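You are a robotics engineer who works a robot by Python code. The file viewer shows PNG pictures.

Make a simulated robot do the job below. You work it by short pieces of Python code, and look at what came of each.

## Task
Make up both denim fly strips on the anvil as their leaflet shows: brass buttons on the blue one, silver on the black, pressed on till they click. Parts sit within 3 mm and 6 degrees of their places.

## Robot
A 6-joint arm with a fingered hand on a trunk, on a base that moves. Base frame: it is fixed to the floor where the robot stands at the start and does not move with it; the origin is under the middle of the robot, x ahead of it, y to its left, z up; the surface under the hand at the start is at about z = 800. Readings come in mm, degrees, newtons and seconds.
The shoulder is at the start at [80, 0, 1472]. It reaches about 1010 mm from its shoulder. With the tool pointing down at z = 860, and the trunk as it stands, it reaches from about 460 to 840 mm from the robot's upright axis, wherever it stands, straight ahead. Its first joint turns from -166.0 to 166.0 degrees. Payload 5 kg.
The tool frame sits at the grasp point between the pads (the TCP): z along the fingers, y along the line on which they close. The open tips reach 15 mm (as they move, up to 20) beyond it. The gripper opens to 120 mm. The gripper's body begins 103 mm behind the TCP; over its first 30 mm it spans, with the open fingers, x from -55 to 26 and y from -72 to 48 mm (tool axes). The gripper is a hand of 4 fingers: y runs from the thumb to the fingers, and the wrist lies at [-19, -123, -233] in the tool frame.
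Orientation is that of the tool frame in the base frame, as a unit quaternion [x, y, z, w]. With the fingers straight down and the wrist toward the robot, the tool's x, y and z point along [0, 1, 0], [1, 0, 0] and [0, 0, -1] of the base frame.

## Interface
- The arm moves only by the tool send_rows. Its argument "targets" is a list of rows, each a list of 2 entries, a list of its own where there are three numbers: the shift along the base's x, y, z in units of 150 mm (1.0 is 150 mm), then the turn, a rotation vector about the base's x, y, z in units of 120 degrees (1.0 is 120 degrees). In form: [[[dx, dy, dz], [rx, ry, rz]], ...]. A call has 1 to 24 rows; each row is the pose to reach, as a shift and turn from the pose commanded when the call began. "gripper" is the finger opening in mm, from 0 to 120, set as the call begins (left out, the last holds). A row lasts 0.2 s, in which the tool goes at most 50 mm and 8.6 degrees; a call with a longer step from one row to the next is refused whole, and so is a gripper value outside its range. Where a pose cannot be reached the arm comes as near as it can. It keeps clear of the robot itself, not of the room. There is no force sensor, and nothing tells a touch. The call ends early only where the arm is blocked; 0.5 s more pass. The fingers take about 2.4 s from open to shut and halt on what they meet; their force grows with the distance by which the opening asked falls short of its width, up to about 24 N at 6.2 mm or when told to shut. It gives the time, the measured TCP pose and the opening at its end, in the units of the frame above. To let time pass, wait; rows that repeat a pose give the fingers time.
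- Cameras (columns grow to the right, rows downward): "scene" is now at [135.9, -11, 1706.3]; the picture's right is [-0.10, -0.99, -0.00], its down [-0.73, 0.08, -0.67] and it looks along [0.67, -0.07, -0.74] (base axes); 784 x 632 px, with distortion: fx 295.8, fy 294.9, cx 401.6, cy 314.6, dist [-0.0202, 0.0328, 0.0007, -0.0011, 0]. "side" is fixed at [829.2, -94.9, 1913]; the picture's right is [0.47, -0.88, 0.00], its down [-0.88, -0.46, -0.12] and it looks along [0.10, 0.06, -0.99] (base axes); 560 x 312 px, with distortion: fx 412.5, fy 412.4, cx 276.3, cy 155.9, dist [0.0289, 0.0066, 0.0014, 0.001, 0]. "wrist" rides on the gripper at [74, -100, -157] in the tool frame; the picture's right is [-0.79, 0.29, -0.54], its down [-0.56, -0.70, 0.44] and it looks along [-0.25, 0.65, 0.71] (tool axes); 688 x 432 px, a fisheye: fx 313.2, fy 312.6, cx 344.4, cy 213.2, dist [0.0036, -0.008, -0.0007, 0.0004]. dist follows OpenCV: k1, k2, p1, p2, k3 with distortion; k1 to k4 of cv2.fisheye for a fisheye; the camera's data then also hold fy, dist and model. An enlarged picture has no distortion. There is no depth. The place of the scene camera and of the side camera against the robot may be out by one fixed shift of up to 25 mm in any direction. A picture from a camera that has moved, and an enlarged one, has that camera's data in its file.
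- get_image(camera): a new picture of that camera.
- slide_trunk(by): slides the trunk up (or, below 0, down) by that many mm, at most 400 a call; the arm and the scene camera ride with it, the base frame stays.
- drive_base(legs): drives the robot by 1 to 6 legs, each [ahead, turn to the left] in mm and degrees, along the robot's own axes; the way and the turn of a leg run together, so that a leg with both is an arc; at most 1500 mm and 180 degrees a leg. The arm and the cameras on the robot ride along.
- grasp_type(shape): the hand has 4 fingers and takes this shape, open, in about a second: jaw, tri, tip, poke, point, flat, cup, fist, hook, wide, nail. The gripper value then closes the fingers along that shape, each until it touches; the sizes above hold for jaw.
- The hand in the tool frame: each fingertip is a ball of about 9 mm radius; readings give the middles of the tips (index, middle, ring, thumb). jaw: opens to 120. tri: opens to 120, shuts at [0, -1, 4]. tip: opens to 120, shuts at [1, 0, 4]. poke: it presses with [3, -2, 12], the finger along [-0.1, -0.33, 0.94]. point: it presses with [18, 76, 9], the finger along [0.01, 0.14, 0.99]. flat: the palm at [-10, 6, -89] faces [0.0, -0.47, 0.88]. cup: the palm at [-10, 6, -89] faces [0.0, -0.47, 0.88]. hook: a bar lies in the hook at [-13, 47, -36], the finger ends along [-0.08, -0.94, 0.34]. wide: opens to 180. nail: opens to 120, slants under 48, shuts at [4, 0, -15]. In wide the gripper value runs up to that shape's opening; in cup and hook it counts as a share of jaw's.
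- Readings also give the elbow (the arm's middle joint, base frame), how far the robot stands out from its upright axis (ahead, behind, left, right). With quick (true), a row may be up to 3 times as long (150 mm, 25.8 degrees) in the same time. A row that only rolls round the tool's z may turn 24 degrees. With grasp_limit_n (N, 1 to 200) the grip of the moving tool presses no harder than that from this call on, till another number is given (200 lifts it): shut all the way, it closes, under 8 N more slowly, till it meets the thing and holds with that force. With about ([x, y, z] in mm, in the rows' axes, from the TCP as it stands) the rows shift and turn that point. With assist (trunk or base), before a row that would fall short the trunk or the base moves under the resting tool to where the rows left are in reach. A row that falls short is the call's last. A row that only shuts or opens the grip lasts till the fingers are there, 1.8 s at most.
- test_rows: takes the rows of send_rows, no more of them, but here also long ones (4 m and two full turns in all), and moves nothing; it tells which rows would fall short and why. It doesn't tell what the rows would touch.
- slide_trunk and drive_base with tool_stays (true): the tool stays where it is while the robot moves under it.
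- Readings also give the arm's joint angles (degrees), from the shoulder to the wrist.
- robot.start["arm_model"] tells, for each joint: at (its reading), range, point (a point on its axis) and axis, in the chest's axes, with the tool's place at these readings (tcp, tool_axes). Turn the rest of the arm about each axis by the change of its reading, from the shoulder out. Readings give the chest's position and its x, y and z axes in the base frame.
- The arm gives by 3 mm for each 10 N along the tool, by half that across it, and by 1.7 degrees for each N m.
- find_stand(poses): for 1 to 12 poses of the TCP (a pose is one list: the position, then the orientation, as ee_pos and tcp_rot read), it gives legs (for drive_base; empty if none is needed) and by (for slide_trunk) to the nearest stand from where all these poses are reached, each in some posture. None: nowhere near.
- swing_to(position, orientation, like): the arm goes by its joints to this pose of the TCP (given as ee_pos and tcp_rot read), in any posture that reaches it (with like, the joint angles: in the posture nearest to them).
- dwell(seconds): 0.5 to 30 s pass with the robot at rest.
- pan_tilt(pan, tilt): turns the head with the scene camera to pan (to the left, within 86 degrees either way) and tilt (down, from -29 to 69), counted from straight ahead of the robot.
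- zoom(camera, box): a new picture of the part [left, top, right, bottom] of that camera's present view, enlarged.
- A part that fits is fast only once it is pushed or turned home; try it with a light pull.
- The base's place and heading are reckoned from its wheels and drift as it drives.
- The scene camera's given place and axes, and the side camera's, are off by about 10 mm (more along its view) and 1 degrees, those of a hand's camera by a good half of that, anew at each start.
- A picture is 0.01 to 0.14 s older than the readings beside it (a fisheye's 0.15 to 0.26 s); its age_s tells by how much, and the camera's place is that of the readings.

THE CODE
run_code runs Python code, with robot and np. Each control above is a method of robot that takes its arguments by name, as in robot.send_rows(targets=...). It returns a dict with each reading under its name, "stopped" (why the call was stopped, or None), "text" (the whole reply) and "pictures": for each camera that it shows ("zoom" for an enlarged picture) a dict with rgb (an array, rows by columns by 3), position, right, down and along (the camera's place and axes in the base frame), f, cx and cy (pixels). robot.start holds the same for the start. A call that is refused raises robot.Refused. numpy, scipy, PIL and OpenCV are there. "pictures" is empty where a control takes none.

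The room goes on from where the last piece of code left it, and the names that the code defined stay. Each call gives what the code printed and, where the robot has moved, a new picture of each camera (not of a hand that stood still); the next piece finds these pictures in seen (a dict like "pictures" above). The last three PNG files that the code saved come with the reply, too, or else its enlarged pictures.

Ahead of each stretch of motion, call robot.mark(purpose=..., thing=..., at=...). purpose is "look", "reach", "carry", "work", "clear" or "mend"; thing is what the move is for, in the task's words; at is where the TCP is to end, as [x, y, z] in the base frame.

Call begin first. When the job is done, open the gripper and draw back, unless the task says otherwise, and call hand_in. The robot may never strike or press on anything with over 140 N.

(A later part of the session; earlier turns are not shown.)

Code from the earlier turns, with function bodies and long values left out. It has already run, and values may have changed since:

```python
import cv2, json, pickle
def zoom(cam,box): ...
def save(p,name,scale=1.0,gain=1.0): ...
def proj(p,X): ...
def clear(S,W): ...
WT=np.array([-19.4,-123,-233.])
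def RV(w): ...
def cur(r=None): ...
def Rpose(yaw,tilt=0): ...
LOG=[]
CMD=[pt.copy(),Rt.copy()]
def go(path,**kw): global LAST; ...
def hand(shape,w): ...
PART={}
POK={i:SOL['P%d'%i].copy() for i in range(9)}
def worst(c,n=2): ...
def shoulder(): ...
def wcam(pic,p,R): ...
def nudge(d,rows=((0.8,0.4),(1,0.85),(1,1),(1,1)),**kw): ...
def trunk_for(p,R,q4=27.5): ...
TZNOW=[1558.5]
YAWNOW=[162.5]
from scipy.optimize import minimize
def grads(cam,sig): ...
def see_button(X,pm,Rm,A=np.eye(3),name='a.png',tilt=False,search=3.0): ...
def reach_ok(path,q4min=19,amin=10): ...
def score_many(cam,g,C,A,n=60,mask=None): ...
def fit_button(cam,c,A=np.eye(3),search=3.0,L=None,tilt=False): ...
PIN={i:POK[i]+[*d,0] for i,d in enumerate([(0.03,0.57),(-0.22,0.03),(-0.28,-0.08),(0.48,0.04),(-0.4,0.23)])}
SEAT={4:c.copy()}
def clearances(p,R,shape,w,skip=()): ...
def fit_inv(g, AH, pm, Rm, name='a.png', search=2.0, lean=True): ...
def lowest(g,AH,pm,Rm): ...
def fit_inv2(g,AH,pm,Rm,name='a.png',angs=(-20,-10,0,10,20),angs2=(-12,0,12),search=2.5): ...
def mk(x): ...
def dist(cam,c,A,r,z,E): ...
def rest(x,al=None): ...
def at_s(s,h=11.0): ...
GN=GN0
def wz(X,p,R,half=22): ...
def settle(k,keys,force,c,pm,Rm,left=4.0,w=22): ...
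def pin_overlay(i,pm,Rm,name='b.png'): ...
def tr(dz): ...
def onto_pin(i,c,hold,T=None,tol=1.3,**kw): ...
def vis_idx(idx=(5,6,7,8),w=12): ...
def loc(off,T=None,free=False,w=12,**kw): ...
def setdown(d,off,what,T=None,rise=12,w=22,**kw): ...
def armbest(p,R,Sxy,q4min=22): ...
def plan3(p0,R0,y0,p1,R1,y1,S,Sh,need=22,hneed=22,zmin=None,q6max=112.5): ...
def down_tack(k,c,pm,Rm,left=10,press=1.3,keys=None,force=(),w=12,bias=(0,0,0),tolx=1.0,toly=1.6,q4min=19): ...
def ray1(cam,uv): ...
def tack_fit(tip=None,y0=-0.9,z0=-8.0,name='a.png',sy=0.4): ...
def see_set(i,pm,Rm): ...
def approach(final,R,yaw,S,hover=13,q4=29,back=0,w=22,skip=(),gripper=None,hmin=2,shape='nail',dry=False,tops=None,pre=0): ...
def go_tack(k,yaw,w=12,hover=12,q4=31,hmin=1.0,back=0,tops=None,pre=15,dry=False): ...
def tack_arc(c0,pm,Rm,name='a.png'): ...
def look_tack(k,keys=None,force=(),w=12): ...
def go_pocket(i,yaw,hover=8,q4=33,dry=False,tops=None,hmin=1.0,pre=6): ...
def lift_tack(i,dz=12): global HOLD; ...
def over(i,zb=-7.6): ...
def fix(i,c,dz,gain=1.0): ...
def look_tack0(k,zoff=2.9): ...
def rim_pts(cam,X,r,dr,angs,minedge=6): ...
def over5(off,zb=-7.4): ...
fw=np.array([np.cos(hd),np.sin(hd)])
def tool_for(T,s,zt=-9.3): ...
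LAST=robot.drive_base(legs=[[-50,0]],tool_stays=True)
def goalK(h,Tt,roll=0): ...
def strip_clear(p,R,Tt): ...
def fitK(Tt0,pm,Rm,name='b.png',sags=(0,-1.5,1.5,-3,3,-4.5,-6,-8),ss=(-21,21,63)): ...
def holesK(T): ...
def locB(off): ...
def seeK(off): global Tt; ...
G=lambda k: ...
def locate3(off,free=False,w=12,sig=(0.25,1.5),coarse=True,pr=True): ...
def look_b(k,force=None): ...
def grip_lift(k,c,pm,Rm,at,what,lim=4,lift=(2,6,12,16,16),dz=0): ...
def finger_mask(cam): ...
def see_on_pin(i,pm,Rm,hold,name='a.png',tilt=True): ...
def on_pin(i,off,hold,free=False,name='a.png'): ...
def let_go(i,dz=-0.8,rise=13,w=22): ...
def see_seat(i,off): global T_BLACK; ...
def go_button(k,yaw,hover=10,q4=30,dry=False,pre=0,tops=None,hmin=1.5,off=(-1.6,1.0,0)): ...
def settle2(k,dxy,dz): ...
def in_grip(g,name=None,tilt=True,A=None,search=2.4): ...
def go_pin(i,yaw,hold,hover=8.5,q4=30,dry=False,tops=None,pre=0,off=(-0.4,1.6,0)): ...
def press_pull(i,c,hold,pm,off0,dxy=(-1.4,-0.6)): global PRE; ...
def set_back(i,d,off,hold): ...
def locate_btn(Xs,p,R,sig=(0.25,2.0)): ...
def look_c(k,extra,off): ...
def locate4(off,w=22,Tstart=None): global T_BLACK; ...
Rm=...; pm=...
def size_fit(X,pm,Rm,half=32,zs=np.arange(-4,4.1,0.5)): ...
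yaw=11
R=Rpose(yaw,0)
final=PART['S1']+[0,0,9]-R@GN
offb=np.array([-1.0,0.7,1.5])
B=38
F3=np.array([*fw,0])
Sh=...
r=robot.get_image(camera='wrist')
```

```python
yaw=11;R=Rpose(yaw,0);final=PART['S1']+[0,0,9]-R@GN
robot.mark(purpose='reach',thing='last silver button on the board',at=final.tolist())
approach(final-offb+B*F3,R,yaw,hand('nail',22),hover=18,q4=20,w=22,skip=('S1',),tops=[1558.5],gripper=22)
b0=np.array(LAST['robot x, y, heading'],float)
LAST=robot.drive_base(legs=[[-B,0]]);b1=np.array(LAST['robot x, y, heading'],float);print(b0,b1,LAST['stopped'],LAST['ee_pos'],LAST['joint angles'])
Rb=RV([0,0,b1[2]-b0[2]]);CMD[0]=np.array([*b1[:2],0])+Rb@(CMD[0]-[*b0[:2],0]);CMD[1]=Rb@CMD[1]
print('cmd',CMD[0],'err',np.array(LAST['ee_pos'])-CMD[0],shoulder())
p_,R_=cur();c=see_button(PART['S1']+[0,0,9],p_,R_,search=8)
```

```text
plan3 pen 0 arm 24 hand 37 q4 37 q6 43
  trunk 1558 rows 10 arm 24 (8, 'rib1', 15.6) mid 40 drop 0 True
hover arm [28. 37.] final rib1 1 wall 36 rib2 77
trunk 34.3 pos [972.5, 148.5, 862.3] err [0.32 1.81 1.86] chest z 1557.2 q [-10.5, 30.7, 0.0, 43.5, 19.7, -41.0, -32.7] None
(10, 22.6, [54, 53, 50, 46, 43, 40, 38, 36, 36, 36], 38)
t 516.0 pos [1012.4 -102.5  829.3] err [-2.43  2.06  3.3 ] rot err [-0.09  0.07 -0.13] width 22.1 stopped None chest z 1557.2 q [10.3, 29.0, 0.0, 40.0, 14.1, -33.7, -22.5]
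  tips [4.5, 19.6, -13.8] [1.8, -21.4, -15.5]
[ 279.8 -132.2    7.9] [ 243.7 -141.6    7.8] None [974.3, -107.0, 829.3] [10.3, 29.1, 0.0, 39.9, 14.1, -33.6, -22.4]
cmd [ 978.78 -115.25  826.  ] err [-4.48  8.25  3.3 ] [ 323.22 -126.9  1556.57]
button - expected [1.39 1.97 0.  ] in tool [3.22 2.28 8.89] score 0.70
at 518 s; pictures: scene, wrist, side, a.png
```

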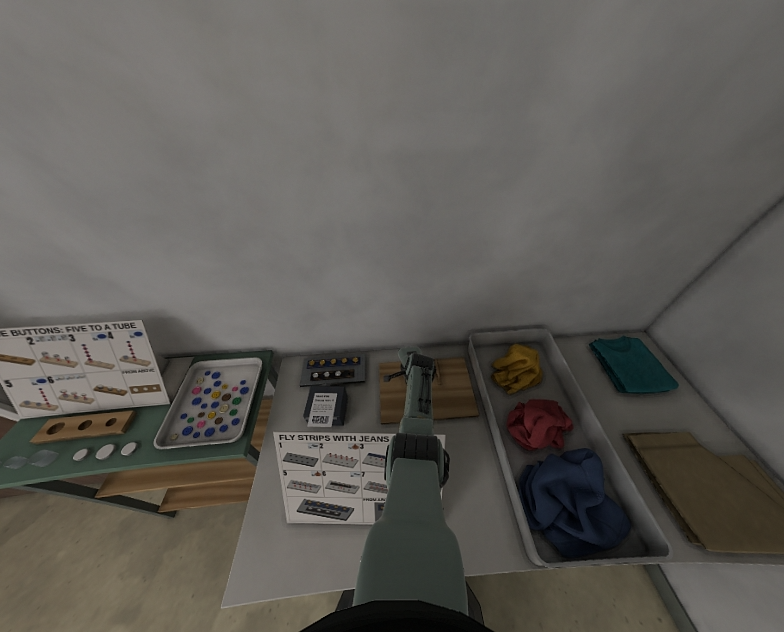

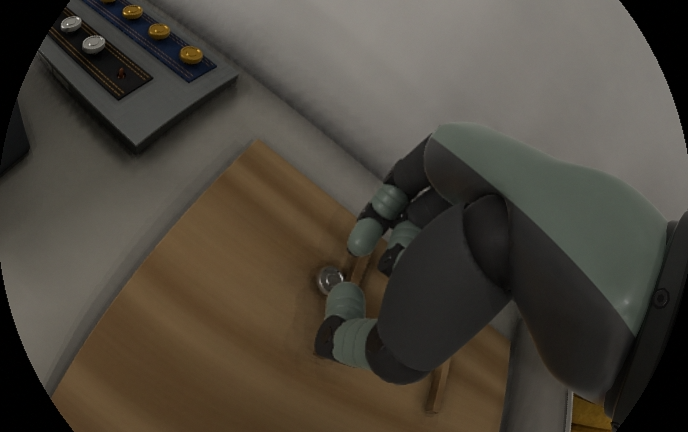

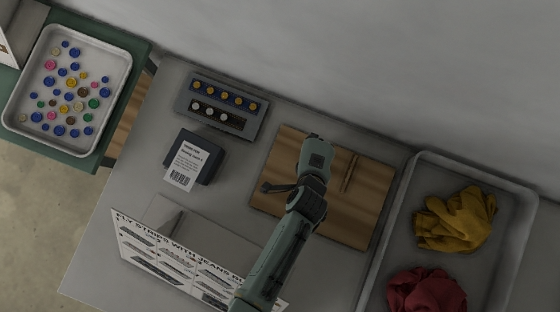

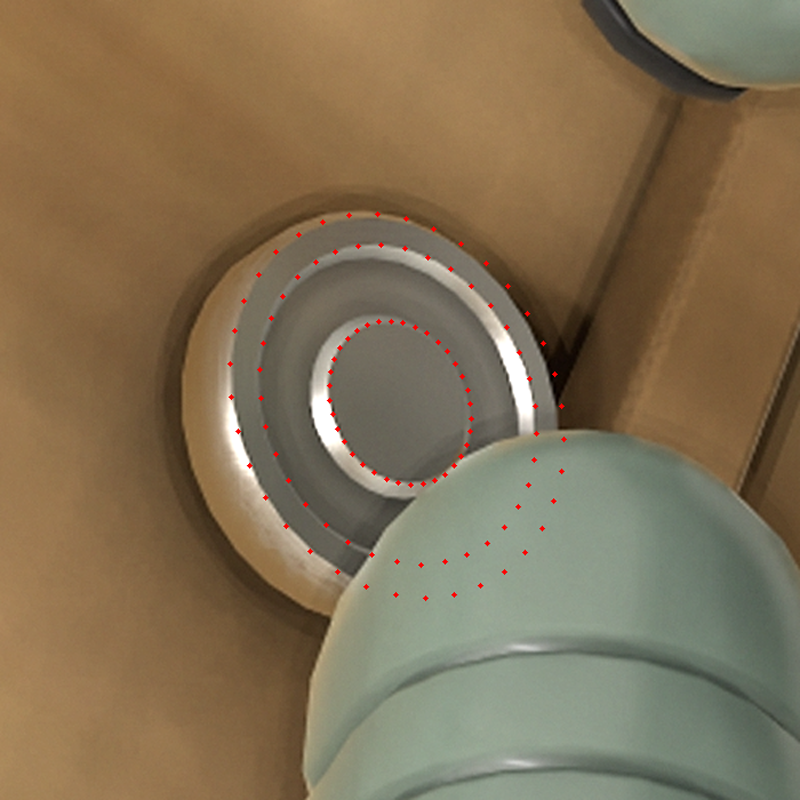

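```python
CMD[0]=np.array([1014.83-38.1,-104.56-4.5,826.0]);CMD[1]=Rpose(11,0)
EX=[SEAT[i] for i in (7,6,4,3,2)]
pm,Rm,c,d=look_c('S1',EX,[-3.8,0.1,3.0])
print('size says',size_fit(c,pm,Rm))
q=zoom('side',[175,62,275,148]);save(q['rgb'],'c.png',1.5)
```

```text
marks [np.float64(0.76), np.float64(0.84), np.float64(0.79), np.float64(0.82), np.float64(0.81), np.float64(0.8)] corr [-0.29 -0.26  0.1  -0.71  0.46  1.43] sd [0.43 0.22 0.57] res [ 0.07  0.1   0.27  0.22 -0.12 -0.06 -0.96 -0.42 -0.12 -0.15  0.26  0.12]
button - expected [0.03 0.13 0.  ] in tool [ 2.8   2.9  10.01] score 0.75
to go [  4.06  -0.8  -20.9 ] in tool [-1.4   3.8  20.91] pose-cmd [-4.51  0.56  4.43]
size says (np.float64(-0.7815207183050944), array([0.66, 0.68, 0.71, 0.73, 0.74, 0.76, 0.76, 0.76, 0.75, 0.74, 0.72, 0.69, 0.68, 0.65, 0.64, 0.6 , 0.57]))
at 518 s; pictures: b.png, a.png, c.png
```

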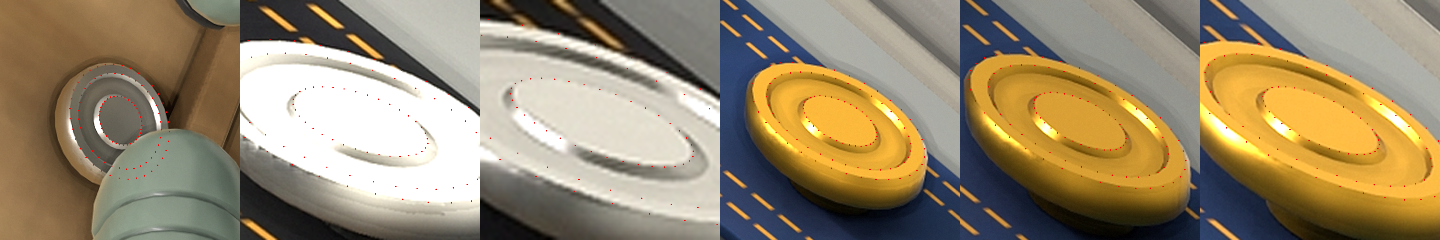

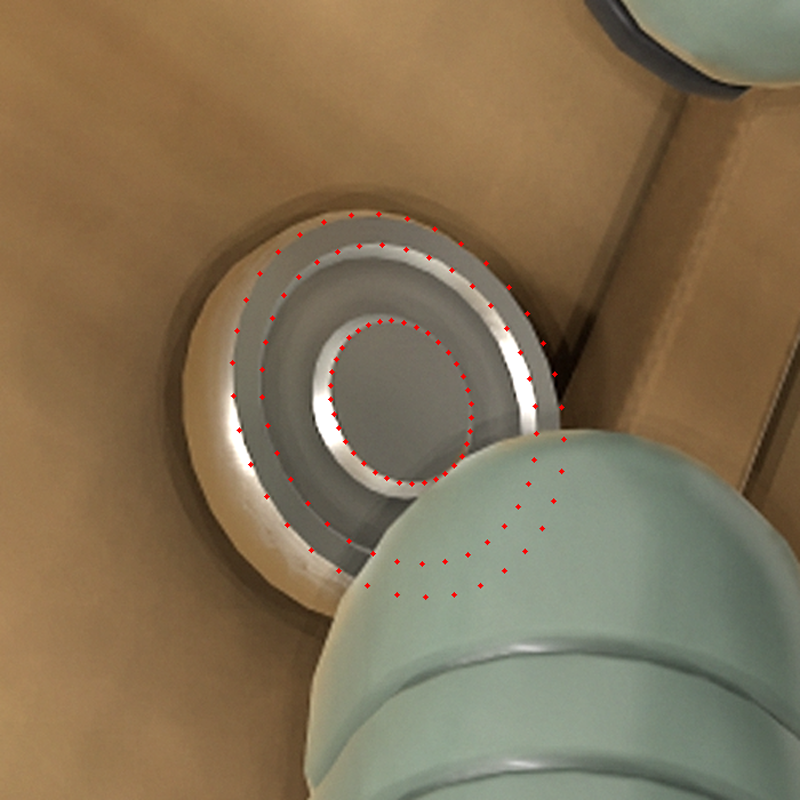

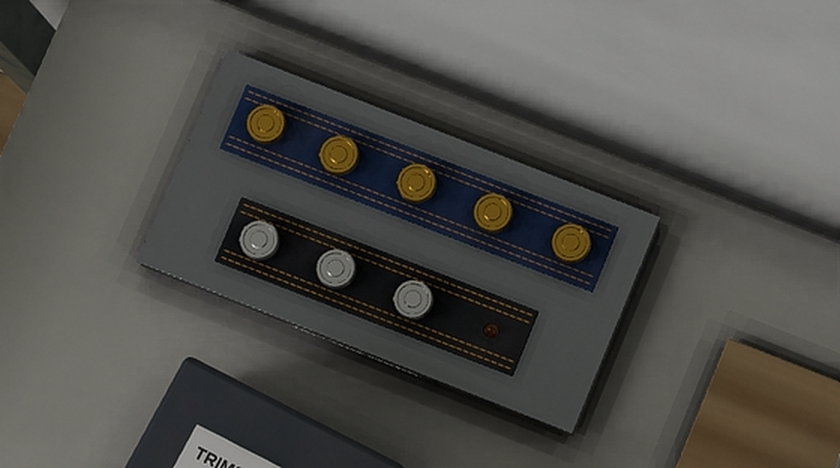

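```python
dd=np.array([3.4,-0.4,-14.5])
path=[(CMD[0]+dd*[a,a,b],CMD[1]) for a,b in ((0.7,0.3),(1,0.7),(1,0.95),(1,1),(1,1),(1,1))];assert reach_ok(path)
go(path)
EX=[SEAT[i] for i in (7,4,3,2)]
pm,Rm,c,d=look_c('S1',EX,[-4.0,0.5,3.5])
print('size says',size_fit(c,pm,Rm))
print(worst(clearances(pm+[0,0,d[2]],Rm,'nail',22,('S1',)),2), np.round(clear(np.array([*shoulder()[:2],TZNOW[0]+d[2]]),pm+[0,0,d[2]]+Rm@WT)[:2]))
```

```text
reach: arm 18 q4 25..33 True
t 518.8 pos [ 979.3 -108.9  814.7] err [-0.83  0.56  3.2 ] rot err [-0.09  0.07 -0.29] width 22.1 stopped None chest z 1556.6 q [10.3, 32.7, 0.0, 30.6, 16.7, -28.2, -25.5]
  tips [4.5, 19.6, -13.8] [1.8, -21.4, -15.5]
marks [np.float64(0.63), np.float64(0.79), np.float64(0.8), np.float64(0.79)] corr [-0.63 -0.47 -0.08  0.92  0.3   0.56] sd [0.67 0.35 0.84] res [ 0.13  0.26  0.58  0.02 -0.85 -0.16 -0.17 -0.03]
button - expected [0.12 0.25 0.  ] in tool [ 3.82 -1.67 -4.9 ] score 0.63
to go [-0.65 -0.59 -5.99] in tool [-0.38 -0.77  6.  ] pose-cmd [-3.08  0.8   4.06]
size says (np.float64(0.15680471324009776), array([0.53, 0.58, 0.57, 0.59, 0.6 , 0.6 , 0.61, 0.61, 0.62, 0.63, 0.64, 0.64, 0.63, 0.58, 0.56, 0.56, 0.56]))
rib1 3 wall 74 [ 9. 32.]
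at 519 s; pictures: scene, wrist, side, b.png, a.png
```

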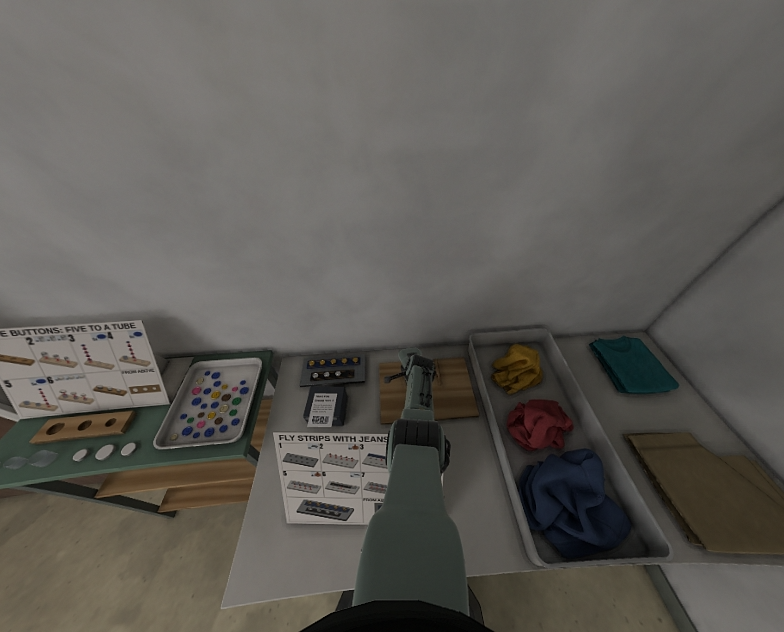

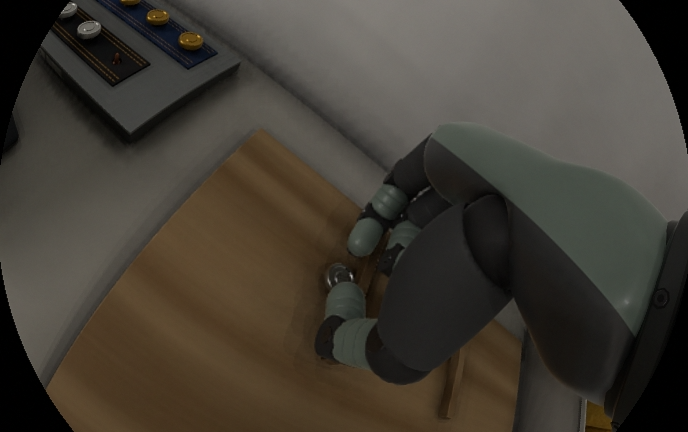

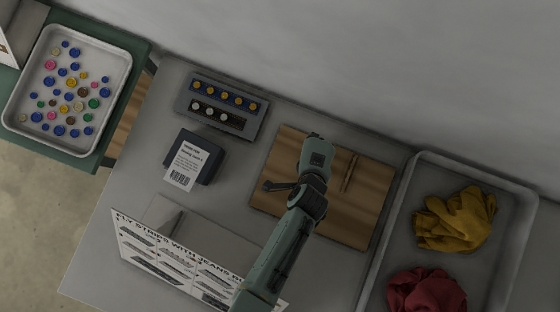

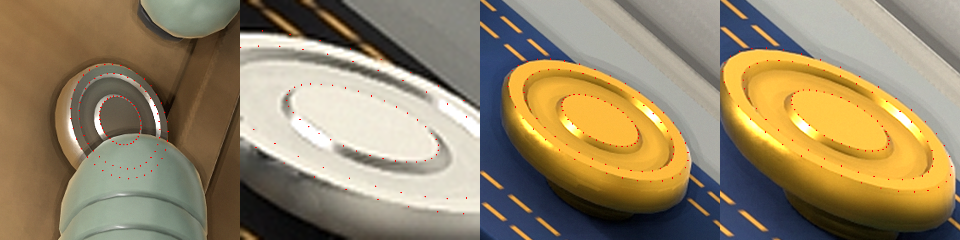

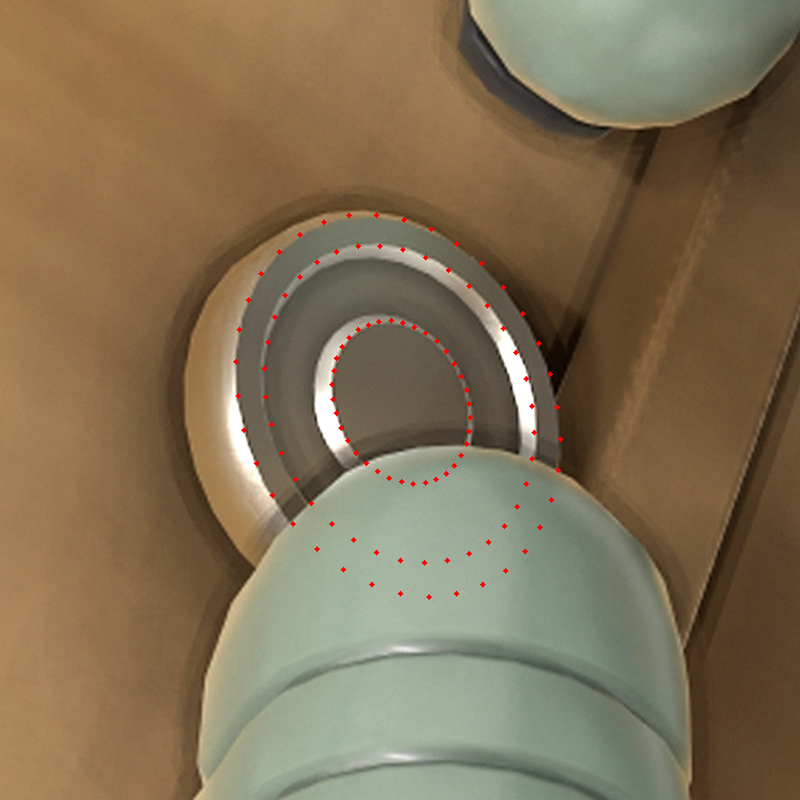

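```python
dd=np.array([-0.2,-0.2,-5.3])
path=[(CMD[0]+dd*b,CMD[1]) for b in (0.5,0.9,1,1,1)]
if reach_ok(path,q4min=19.5): go(path)
else: tr(dd[2])
pm,Rm,c,d=look_c('S1',EX,[-3.5,0.6,3.6])
print('size says',size_fit(c,pm,Rm))
```

```text
reach: arm 27 q4 20..23 True
t 519.9 pos [ 977.3 -107.   808.2] err [-2.63  2.66  2.  ] rot err [-0.09  0.07 -0.29] width 22.1 stopped None chest z 1556.6 q [10.3, 34.5, 0.0, 26.0, 18.4, -25.4, -27.4]
  tips [4.5, 19.6, -13.8] [1.8, -21.4, -15.5]
marks [np.float64(0.68), np.float64(0.81), np.float64(0.79), np.float64(0.79)] corr [-0.64 -0.37 -0.09  0.88  0.47 -0.11] sd [0.62 0.3  0.78] res [ 0.11  0.21  0.35  0.02 -0.79 -0.1  -0.12 -0.04]
button - expected [0.12 0.15 0.  ] in tool [  3.62  -1.95 -10.76] score 0.68
to go [-0.93 -0.76 -0.13] in tool [-0.58 -1.05  0.14] pose-cmd [-2.62  1.07  3.49]
size says (np.float64(0.397090659851201), array([0.55, 0.63, 0.61, 0.64, 0.65, 0.66, 0.66, 0.67, 0.68, 0.69, 0.69, 0.7 , 0.69, 0.68, 0.67, 0.62, 0.59]))
at 520 s; pictures: scene, wrist, side, b.png, a.png
```

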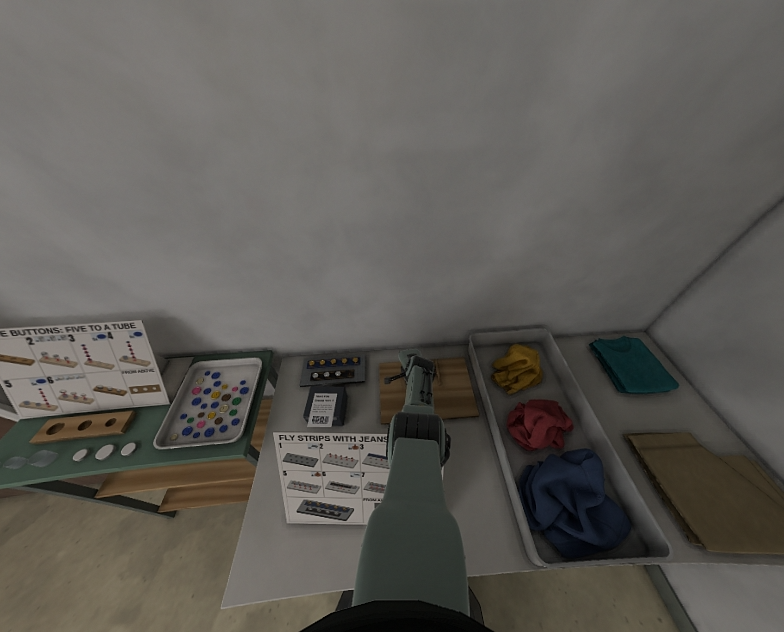

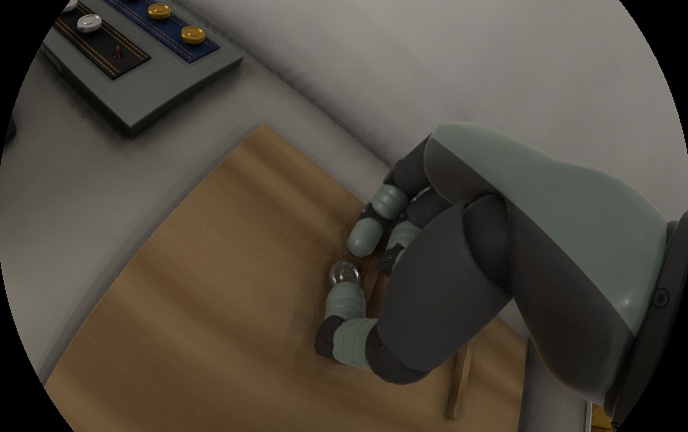

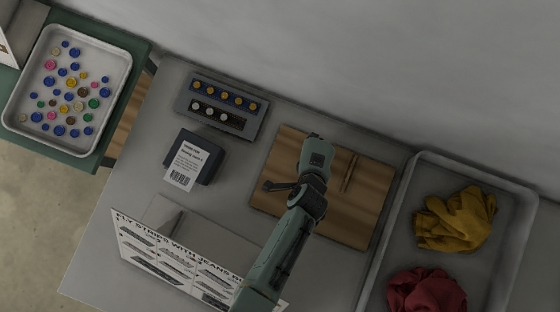

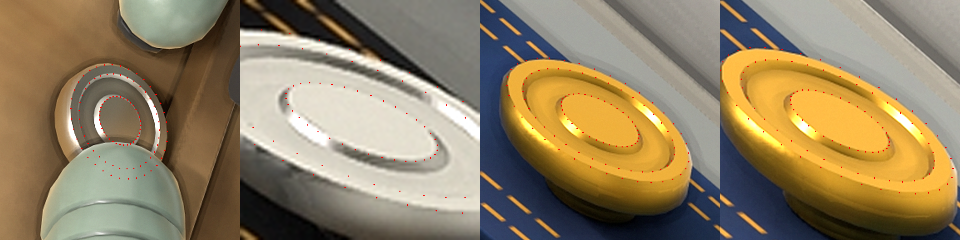

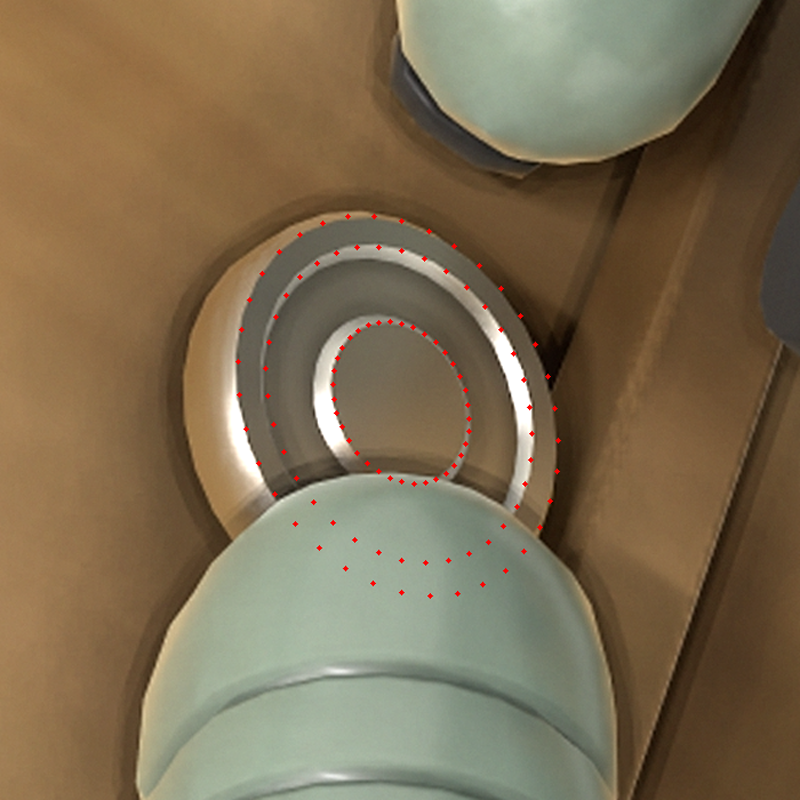

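```python
PIN[8]=POK[8]+[0.5,0.3,0]
hold=grip_lift('S1',c,pm,Rm,PIN[8],'last silver button onto its tack in the black strip',lim=5,lift=(2,6,12,18,18))
print(LAST['width'])
for yaw in (11,16,22,28,34,40):
    R=Rpose(yaw,0);fin=PIN[8]+[0,0,11.2]-R@hold-[-1,0.5,3.3];hp=fin+[0,0,9]
    for q4 in (27,30.5):
        zt=trunk_for(hp,R,q4);Sh=np.array([*shoulder()[:2],zt])
        print(yaw,q4,round(zt),'hover',np.round(clear(Sh,hp+R@WT)[:2]),'down',np.round(clear(Sh-[0,0,7],hp-[0,0,7]+R@WT)[:2]),'press',np.round(clear(Sh-[0,0,7],hp-[0,0,17.5]+R@WT)[:2]),worst(clearances(fin+[-1,0.5,3.3],R,'nail',22,('S1',)),2))
```

```text
t 521.2 pos [ 977.1 -107.   808.6] err [-2.83  2.66  2.4 ] rot err [-0.09  0.07 -0.29] width 13.7 stopped None chest z 1556.6 q [10.3, 34.4, 0.0, 26.1, 18.3, -25.5, -27.3]
  tips [5.6, 14.6, -14.3] [3.8, -18.3, -16.3]
  free lean: shift [0.03 0.01] axis leans to x -0.6 y 0.9 deg score 0.53 -> 0.55
  t 521.2 in grip [  4.8   -0.67 -10.76] score 0.53
t 522.5 pos [ 977.7 -107.7  826.6] err [-2.23  1.96  2.4 ] rot err [-0.09  0.07 -0.29] width 13.2 stopped None chest z 1556.6 q [10.3, 30.4, 0.0, 37.2, 14.7, -32.2, -23.2]
  tips [5.6, 14.6, -14.3] [3.8, -18.3, -16.3]
  free lean: shift [ 0.07 -0.  ] axis leans to x -0.1 y 0.6 deg score 0.48 -> 0.51
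  t 522.5 in grip [  4.47  -1.15 -10.76] score 0.48
hold [  4.11  -0.67 -10.02] g1 [  4.8   -0.67 -10.76] g2 [  4.47  -1.15 -10.76]
13.2
11 27 1536 hover [25. 27.] down [18. 27.] press [-999.   12.] P3 8 P4 9
11 30.5 1531 hover [17. 31.] down [11. 31.] press [19. 22.] P3 8 P4 9
16 27 1535 hover [26. 27.] down [19. 27.] press [-999.   12.] P3 6 P4 12
16 30.5 1530 hover [18. 31.] down [12. 31.] press [20. 22.] P3 6 P4 12
22 27 1532 hover [27. 27.] down [20. 27.] press [-999.   12.] P3 5 P4 15
22 30.5 1527 hover [19. 31.] down [13. 31.] press [21. 22.] P3 5 P4 15
28 27 1527 hover [28. 27.] down [21. 27.] press [-999.   12.] P3 5 P4 19
28 30.5 1521 hover [20. 31.] down [13. 31.] press [22. 23.] P3 5 P4 19
34 27 1519 hover [28. 27.] down [22. 27.] press [44. 13.] P3 5 P7 20
34 30.5 1514 hover [20. 31.] down [13. 31.] press [22. 23.] P3 5 P7 20
40 27 1510 hover [28. 27.] down [22. 27.] press [42. 14.] P3 6 P7 18
40 30.5 1505 hover [20. 31.] down [13. 31.] press [22. 23.] P3 6 P7 18
at 523 s; pictures: scene, wrist, side, a.png
```

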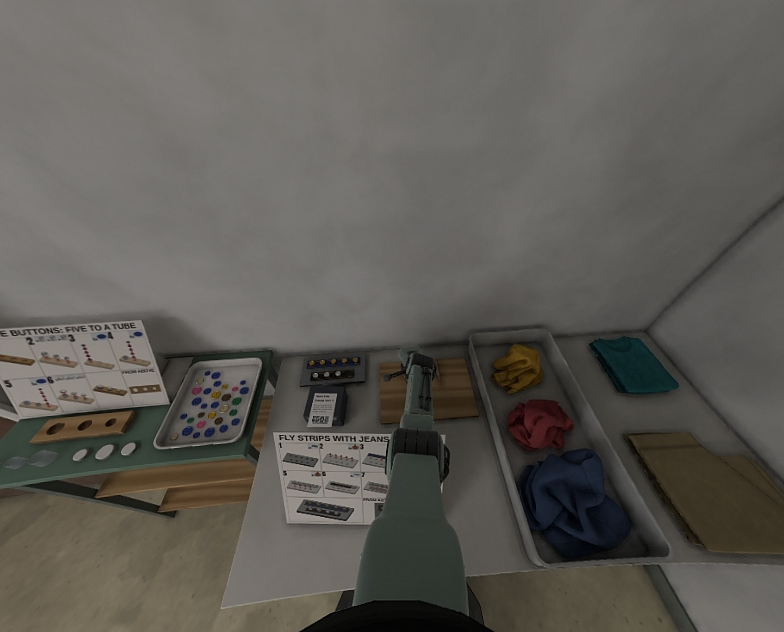

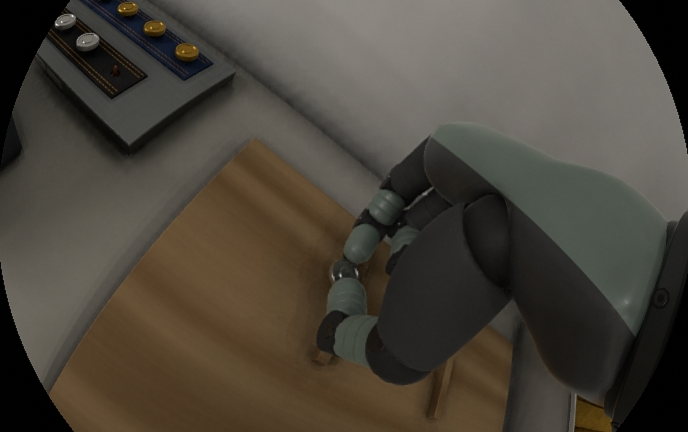

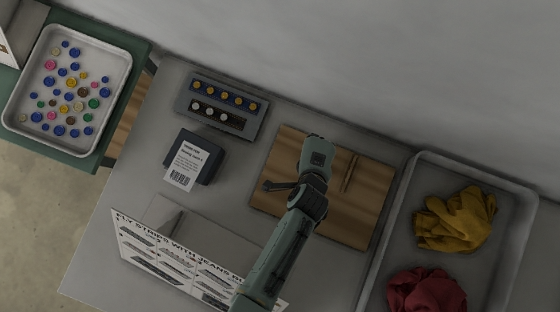

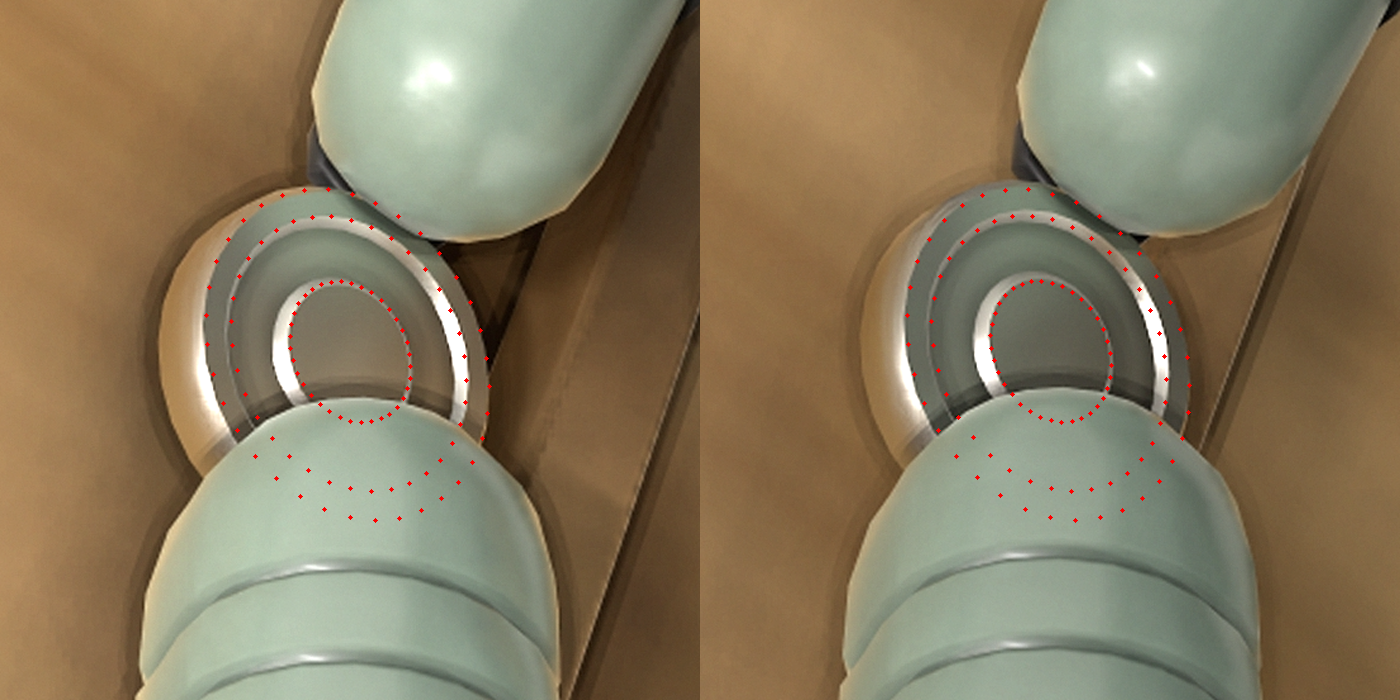

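```python
for l in LOG[-62:]:
    print(l['time'],np.round(l['ee_pos']).astype(int),l['width'],l['fingertips'][0],l['fingertips'][3])
```

```text
394.1 [ 986 -312  812] 11.8 [5.0, 15.3, -13.7] [2.2, -17.0, -17.6]
395.8 [ 986 -314  804] 8.0 [3.6, 11.7, -15.0] [3.3, -15.5, -17.4]
402.7 [966 148 815] 6.1 [5.2, 12.0, -15.2] [2.0, -15.1, -16.8]
404.0 [965 147 809] 6.1 [5.2, 12.0, -15.2] [2.0, -15.1, -16.8]
405.5 [964 146 808] 15.7 [5.0, 17.6, -14.5] [2.7, -18.5, -15.8]
409.8 [1038 -238  816] 10.0 [5.7, 15.0, -14.6] [3.1, -14.9, -15.4]
410.6 [1036 -240  812] 10.0 [5.7, 15.0, -14.6] [3.1, -14.9, -15.4]
411.5 [1038 -238  811] 10.0 [5.7, 15.0, -14.6] [3.1, -14.9, -15.4]
413.1 [1037 -239  804] 7.3 [5.7, 12.8, -15.2] [3.3, -13.5, -16.0]
414.4 [1038 -238  824] 6.8 [4.7, 13.5, -14.7] [2.6, -12.8, -16.4]
418.0 [961 230 816] 6.4 [4.7, 13.5, -14.7] [3.3, -12.6, -16.1]
418.7 [960 230 811] 6.4 [4.7, 13.5, -14.7] [3.3, -12.6, -16.1]
421.2 [959 231 806] 14.5 [4.0, 16.0, -14.9] [3.6, -17.2, -16.1]
423.4 [966 209 873] 36.4 [2.8, 28.1, -14.3] [2.4, -28.1, -17.4]
427.5 [1023 -140  826] 36.4 [2.8, 28.1, -14.3] [2.4, -28.1, -17.4]
431.0 [1024 -140  810] 29.5 [4.0, 24.5, -14.5] [3.0, -25.8, -15.9]
435.0 [967 151 825] 29.4 [4.0, 24.5, -14.5] [3.0, -25.8, -15.9]
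436.4 [968 149 820] 29.4 [4.0, 24.5, -14.5] [3.0, -25.8, -15.9]
437.4 [967 150 819] 29.4 [4.0, 24.5, -14.5] [3.0, -25.8, -15.9]
438.6 [969 151 810] 29.4 [4.0, 24.5, -14.5] [3.0, -25.8, -15.9]
439.9 [969 151 810] 35.1 [4.4, 27.5, -13.0] [3.7, -27.1, -15.6]
444.8 [ 981 -260  820] 23.8 [3.7, 19.3, -15.5] [3.8, -21.1, -17.4]
445.7 [ 984 -257  817] 23.8 [3.7, 19.3, -15.5] [3.8, -21.1, -17.4]
446.4 [ 982 -259  816] 23.8 [3.7, 19.3, -15.5] [3.8, -21.1, -17.4]
448.8 [ 983 -259  809] 12.9 [6.2, 14.5, -14.9] [3.1, -18.7, -17.5]
449.9 [ 982 -259  825] 11.8 [6.2, 14.5, -14.9] [3.1, -17.8, -16.9]
453.5 [962 231 847] 11.8 [6.2, 14.5, -14.9] [3.1, -17.8, -16.9]
455.1 [959 231 825] 11.8 [6.2, 14.5, -14.9] [3.1, -17.8, -16.9]
457.0 [961 232 816] 14.0 [4.8, 13.0, -16.1] [3.2, -18.7, -17.0]
458.3 [961 230 816] 10.9 [4.5, 14.0, -15.1] [2.8, -17.7, -15.8]
462.3 [959 232 830] 21.8 [4.0, 19.9, -13.4] [2.3, -20.8, -16.4]
466.2 [ 976 -152  820] 21.8 [4.0, 19.9, -13.4] [2.3, -20.8, -16.4]
467.2 [ 974 -153  817] 21.8 [4.0, 19.9, -13.4] [2.3, -20.8, -16.4]
469.2 [ 973 -153  811] 11.9 [6.0, 14.0, -14.3] [2.8, -19.2, -15.8]
470.6 [ 975 -153  826] 12.1 [6.0, 14.0, -14.3] [2.8, -19.2, -15.8]
473.8 [968 188 833] 11.7 [6.0, 14.0, -14.3] [2.8, -19.2, -15.8]
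475.5 [965 188 825] 11.7 [6.0, 14.0, -14.3] [2.8, -19.2, -15.8]
476.2 [965 189 826] 11.7 [6.0, 14.0, -14.3] [2.8, -19.2, -15.8]
478.6 [966 189 816] 12.8 [4.5, 14.1, -14.9] [3.2, -18.2, -17.1]
479.7 [965 188 818] 10.9 [3.8, 14.5, -13.9] [3.4, -17.8, -16.2]
481.1 [965 189 817] 10.9 [3.8, 14.5, -13.9] [3.4, -17.8, -16.2]
483.5 [964 189 831] 22.0 [4.7, 20.8, -13.9] [2.6, -21.5, -16.3]
486.7 [906 -50 824] 22.0 [4.7, 20.8, -13.9] [2.6, -21.5, -16.3]
488.1 [906 -49 809] 22.0 [4.7, 20.8, -13.9] [2.6, -21.5, -16.3]
488.8 [906 -49 809] 22.0 [4.7, 20.8, -13.9] [2.6, -21.5, -16.3]
490.1 [906 -49 810] 12.5 [5.5, 14.8, -15.7] [1.8, -19.0, -17.6]
491.3 [905 -50 825] 12.6 [4.8, 12.9, -14.3] [3.3, -18.7, -17.2]
493.5 [971 147 828] 12.0 [4.8, 12.9, -14.3] [3.3, -18.7, -17.2]
494.8 [970 148 826] 0.0 [6.3, 5.5, -13.8] [3.1, -10.9, -16.4]
501.5 [970 147 828] 0.0 [6.1, 4.2, -15.0] [3.4, -11.2, -17.3]
502.4 [970 149 830] 22.1 [3.8, 19.7, -14.9] [2.9, -21.0, -15.2]
504.9 [971 149 818] 11.6 [4.9, 13.0, -13.5] [3.4, -18.1, -16.4]
505.8 [971 148 818] 11.6 [4.9, 13.0, -13.5] [3.0, -17.9, -16.8]
507.1 [971 147 815] 13.6 [4.4, 14.0, -14.7] [3.2, -18.7, -17.7]
508.8 [970 148 819] 11.3 [4.4, 14.0, -14.7] [3.4, -18.4, -16.1]
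509.7 [971 148 818] 11.5 [4.4, 14.0, -14.7] [3.4, -18.4, -16.1]
512.1 [973 149 829] 22.1 [4.5, 19.6, -13.8] [1.8, -21.4, -15.5]
516.0 [1012 -102  829] 22.1 [4.5, 19.6, -13.8] [1.8, -21.4, -15.5]
518.8 [ 979 -109  815] 22.1 [4.5, 19.6, -13.8] [1.8, -21.4, -15.5]
519.9 [ 977 -107  808] 22.1 [4.5, 19.6, -13.8] [1.8, -21.4, -15.5]
521.2 [ 977 -107  809] 13.7 [5.6, 14.6, -14.3] [3.8, -18.3, -16.3]
522.5 [ 978 -108  827] 13.2 [5.6, 14.6, -14.3] [3.8, -18.3, -16.3]
at 523 s; pictures: none, as the robot has not moved
```

```python
PART.pop('S1');hold=np.array([4.4,-1.1,-10.7]);off=np.array([-0.8,0.4,3.3])
go_pin(8,14,hold,hover=10.5,q4=29.5,off=off)
print('width',LAST['width'])
pm,Rm,Tx=locate3(off);c=see_on_pin(8,pm,Rm,hold)
pin_overlay(8,pm,Rm)
```

```text
plan3 pen 0 arm 17 hand 47 q4 29 q6 40
  trunk 1559 rows 8 arm 17 (0, 'rib1', 29.7) mid 99 drop 26 True
hover arm [21. 29.] final P3 7 P4 10 box 24
(8, 15.5, [74, 71, 67, 64, 60, 56, 54, 53], 35)
t 524.7 pos [976.3 105.1 852.2] err [-0.03  1.46  3.51] rot err [-0.09  0.07 -0.35] width 13.2 stopped None chest z 1556.6 q [-10.9, 35.3, 0.0, 32.9, -6.1, -31.6, 9.4]
  tips [5.6, 14.6, -14.3] [3.0, -17.9, -16.6]
trunk -25.7 pos [975.4, 104.4, 827.1] err [-0.93  0.76  4.11] chest z 1532.4 q [-10.9, 35.4, 0.0, 32.7, -6.1, -31.5, 9.3] None
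width 13.2
coarse [[0.4, 1.4, 0.0], [0.5, 1.5, 0.0]]
dashes [('b', 27), ('b', 33), ('b', 26), ('k', 23), ('k', 35), ('k', 34), ('k', 32)] corr [-0.17  0.03 -0.05  0.14 -0.02  0.07] sd [0.13 0.05 0.11] black change [-0.   -0.   -0.01 -0.05  0.03  0.  ] med 0.14 pose-cmd [-1.12 -1.05  3.37]
  free lean: shift [0.01 0.08] axis leans to x 0.4 y 1.8 deg score 0.47 -> 0.48
button top - pin base [ 0.02 -1.23 21.8 ] in tool [  4.48  -0.77 -10.7 ] score 0.47 | pose - cmd [-1.12 -1.05  3.37]
at 526 s; pictures: scene, wrist, side, a.png, b.png
```

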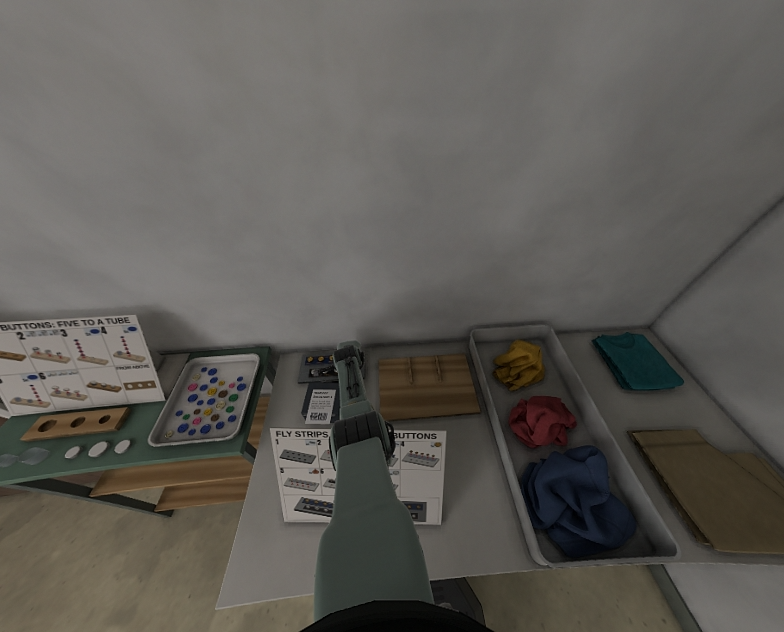

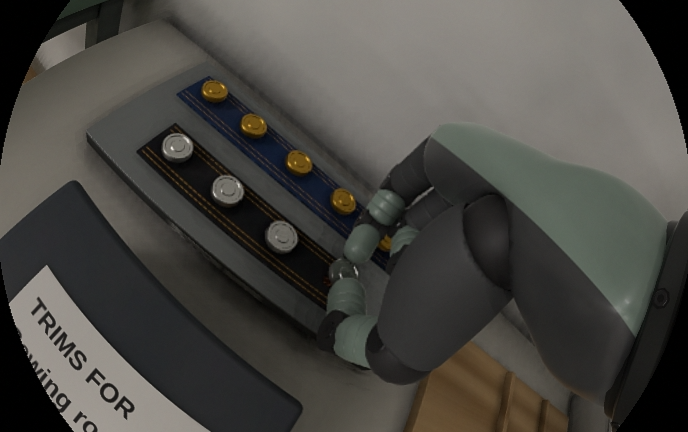

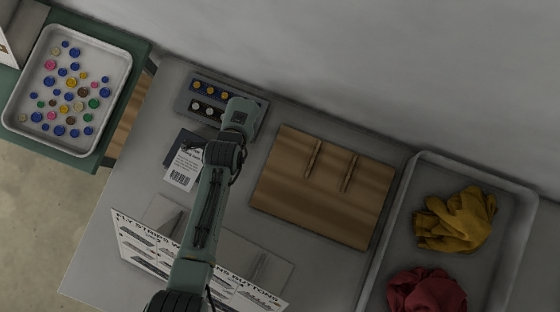

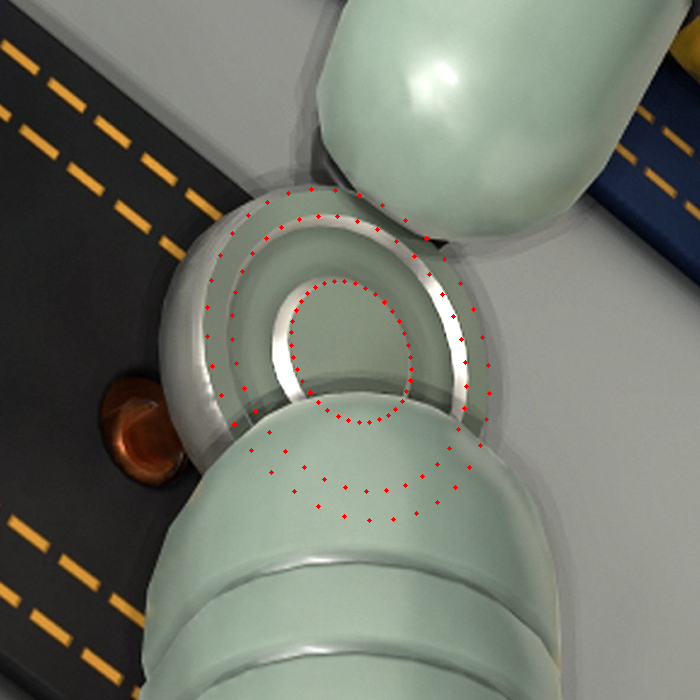

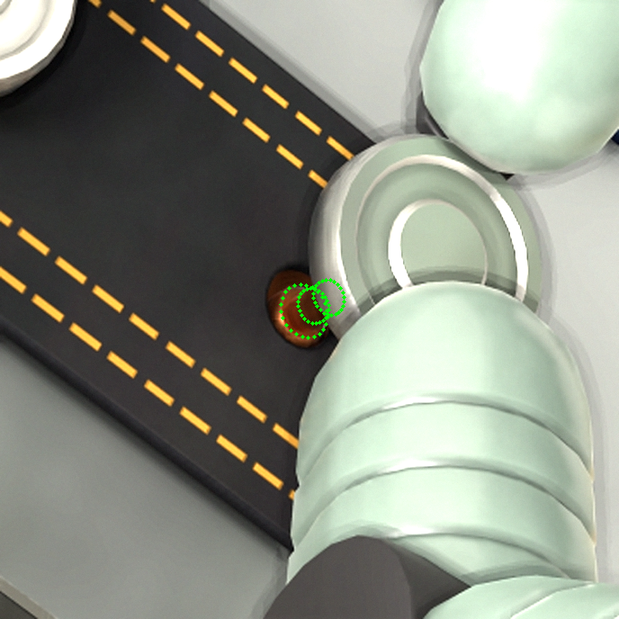

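```python
cam=wcam(wz(PIN[8]+[0,0,3],pm,Rm,32),pm,Rm);u0=proj(cam,PIN[8]+[0,0,3])[0];k=6;h=70
x0,y0=int(u0[0])-h,int(u0[1])-h
im=np.clip(cam['rgb'][y0:y0+2*h,x0:x0+2*h].astype(float)*2.6,0,255).astype(np.uint8);im=cv2.resize(im,None,fx=k,fy=k,interpolation=cv2.INTER_CUBIC);im2=im.copy();th=np.radians(np.arange(0,360,15))
for r,z,col in ((2.3,0.0,(255,255,0)),(2.3,2.0,(0,255,0)),(1.5,3.5,(0,255,255)),(1.5,6,(255,0,255))):
    for u in proj(cam,PIN[8]+np.c_[r*np.cos(th),r*np.sin(th),z+0*th]): cv2.circle(im2,(int((u[0]-x0+.5)*k),int((u[1]-y0+.5)*k)),3,col,-1)
for d_,t_ in (([3,0,2],'+x'),([0,3,2],'+y')):
    u=proj(cam,PIN[8]+d_)[0];cv2.putText(im2,t_,(int((u[0]-x0+.5)*k),int((u[1]-y0+.5)*k)),0,1,(255,255,255),2)
save(np.hstack([im,im2]),'a.png',0.9)
```

```text
at 526 s; pictures: a.png
```

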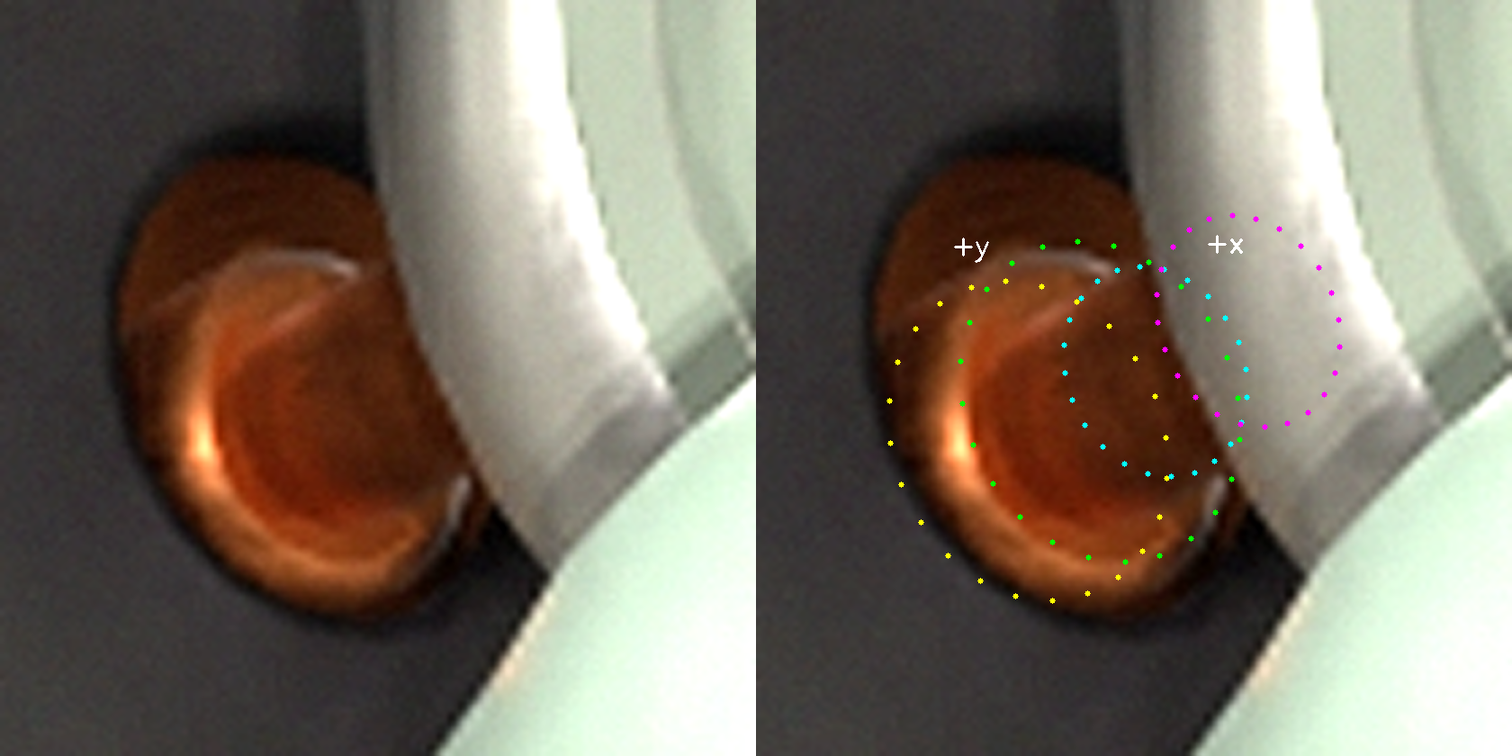

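```python
hold=(c-pm)@Rm
nudge([0.0,0.85,-1.8])
print('width',LAST['width'])
pm,Rm,Tx=locate3([-1.0,-0.8,3.4]);c=see_on_pin(8,pm,Rm,hold)
```

```text
t 526.5 pos [975.1 105.1 824.9] err [-1.23  0.61  3.71] rot err [-0.09  0.07 -0.35] width 13.2 stopped None chest z 1531.9 q [-11.0, 36.0, 0.0, 31.3, -6.4, -30.6, 9.7]
  tips [5.6, 14.6, -14.3] [3.0, -17.9, -16.6]
width 13.2
coarse [[0.0, -0.1, 0.0], [0.2, -0.1, 0.0]]
dashes [('b', 27), ('b', 33), ('b', 26), ('k', 20), ('k', 35), ('k', 34), ('k', 32)] corr [-0.19  0.01 -0.05 -0.08  0.05  0.08] sd [0.13 0.05 0.11] black change [ 0.01 -0.   -0.   -0.04  0.09  0.01] med 0.16 pose-cmd [-1.19 -0.66  3.48]
  free lean: shift [0.06 0.13] axis leans to x -0.0 y 0.8 deg score 0.47 -> 0.49
button top - pin base [-0.11  0.01 20.11] in tool [  4.49  -0.83 -10.7 ] score 0.47 | pose - cmd [-1.19 -0.66  3.48]
at 527 s; pictures: scene, wrist, side, a.png
```

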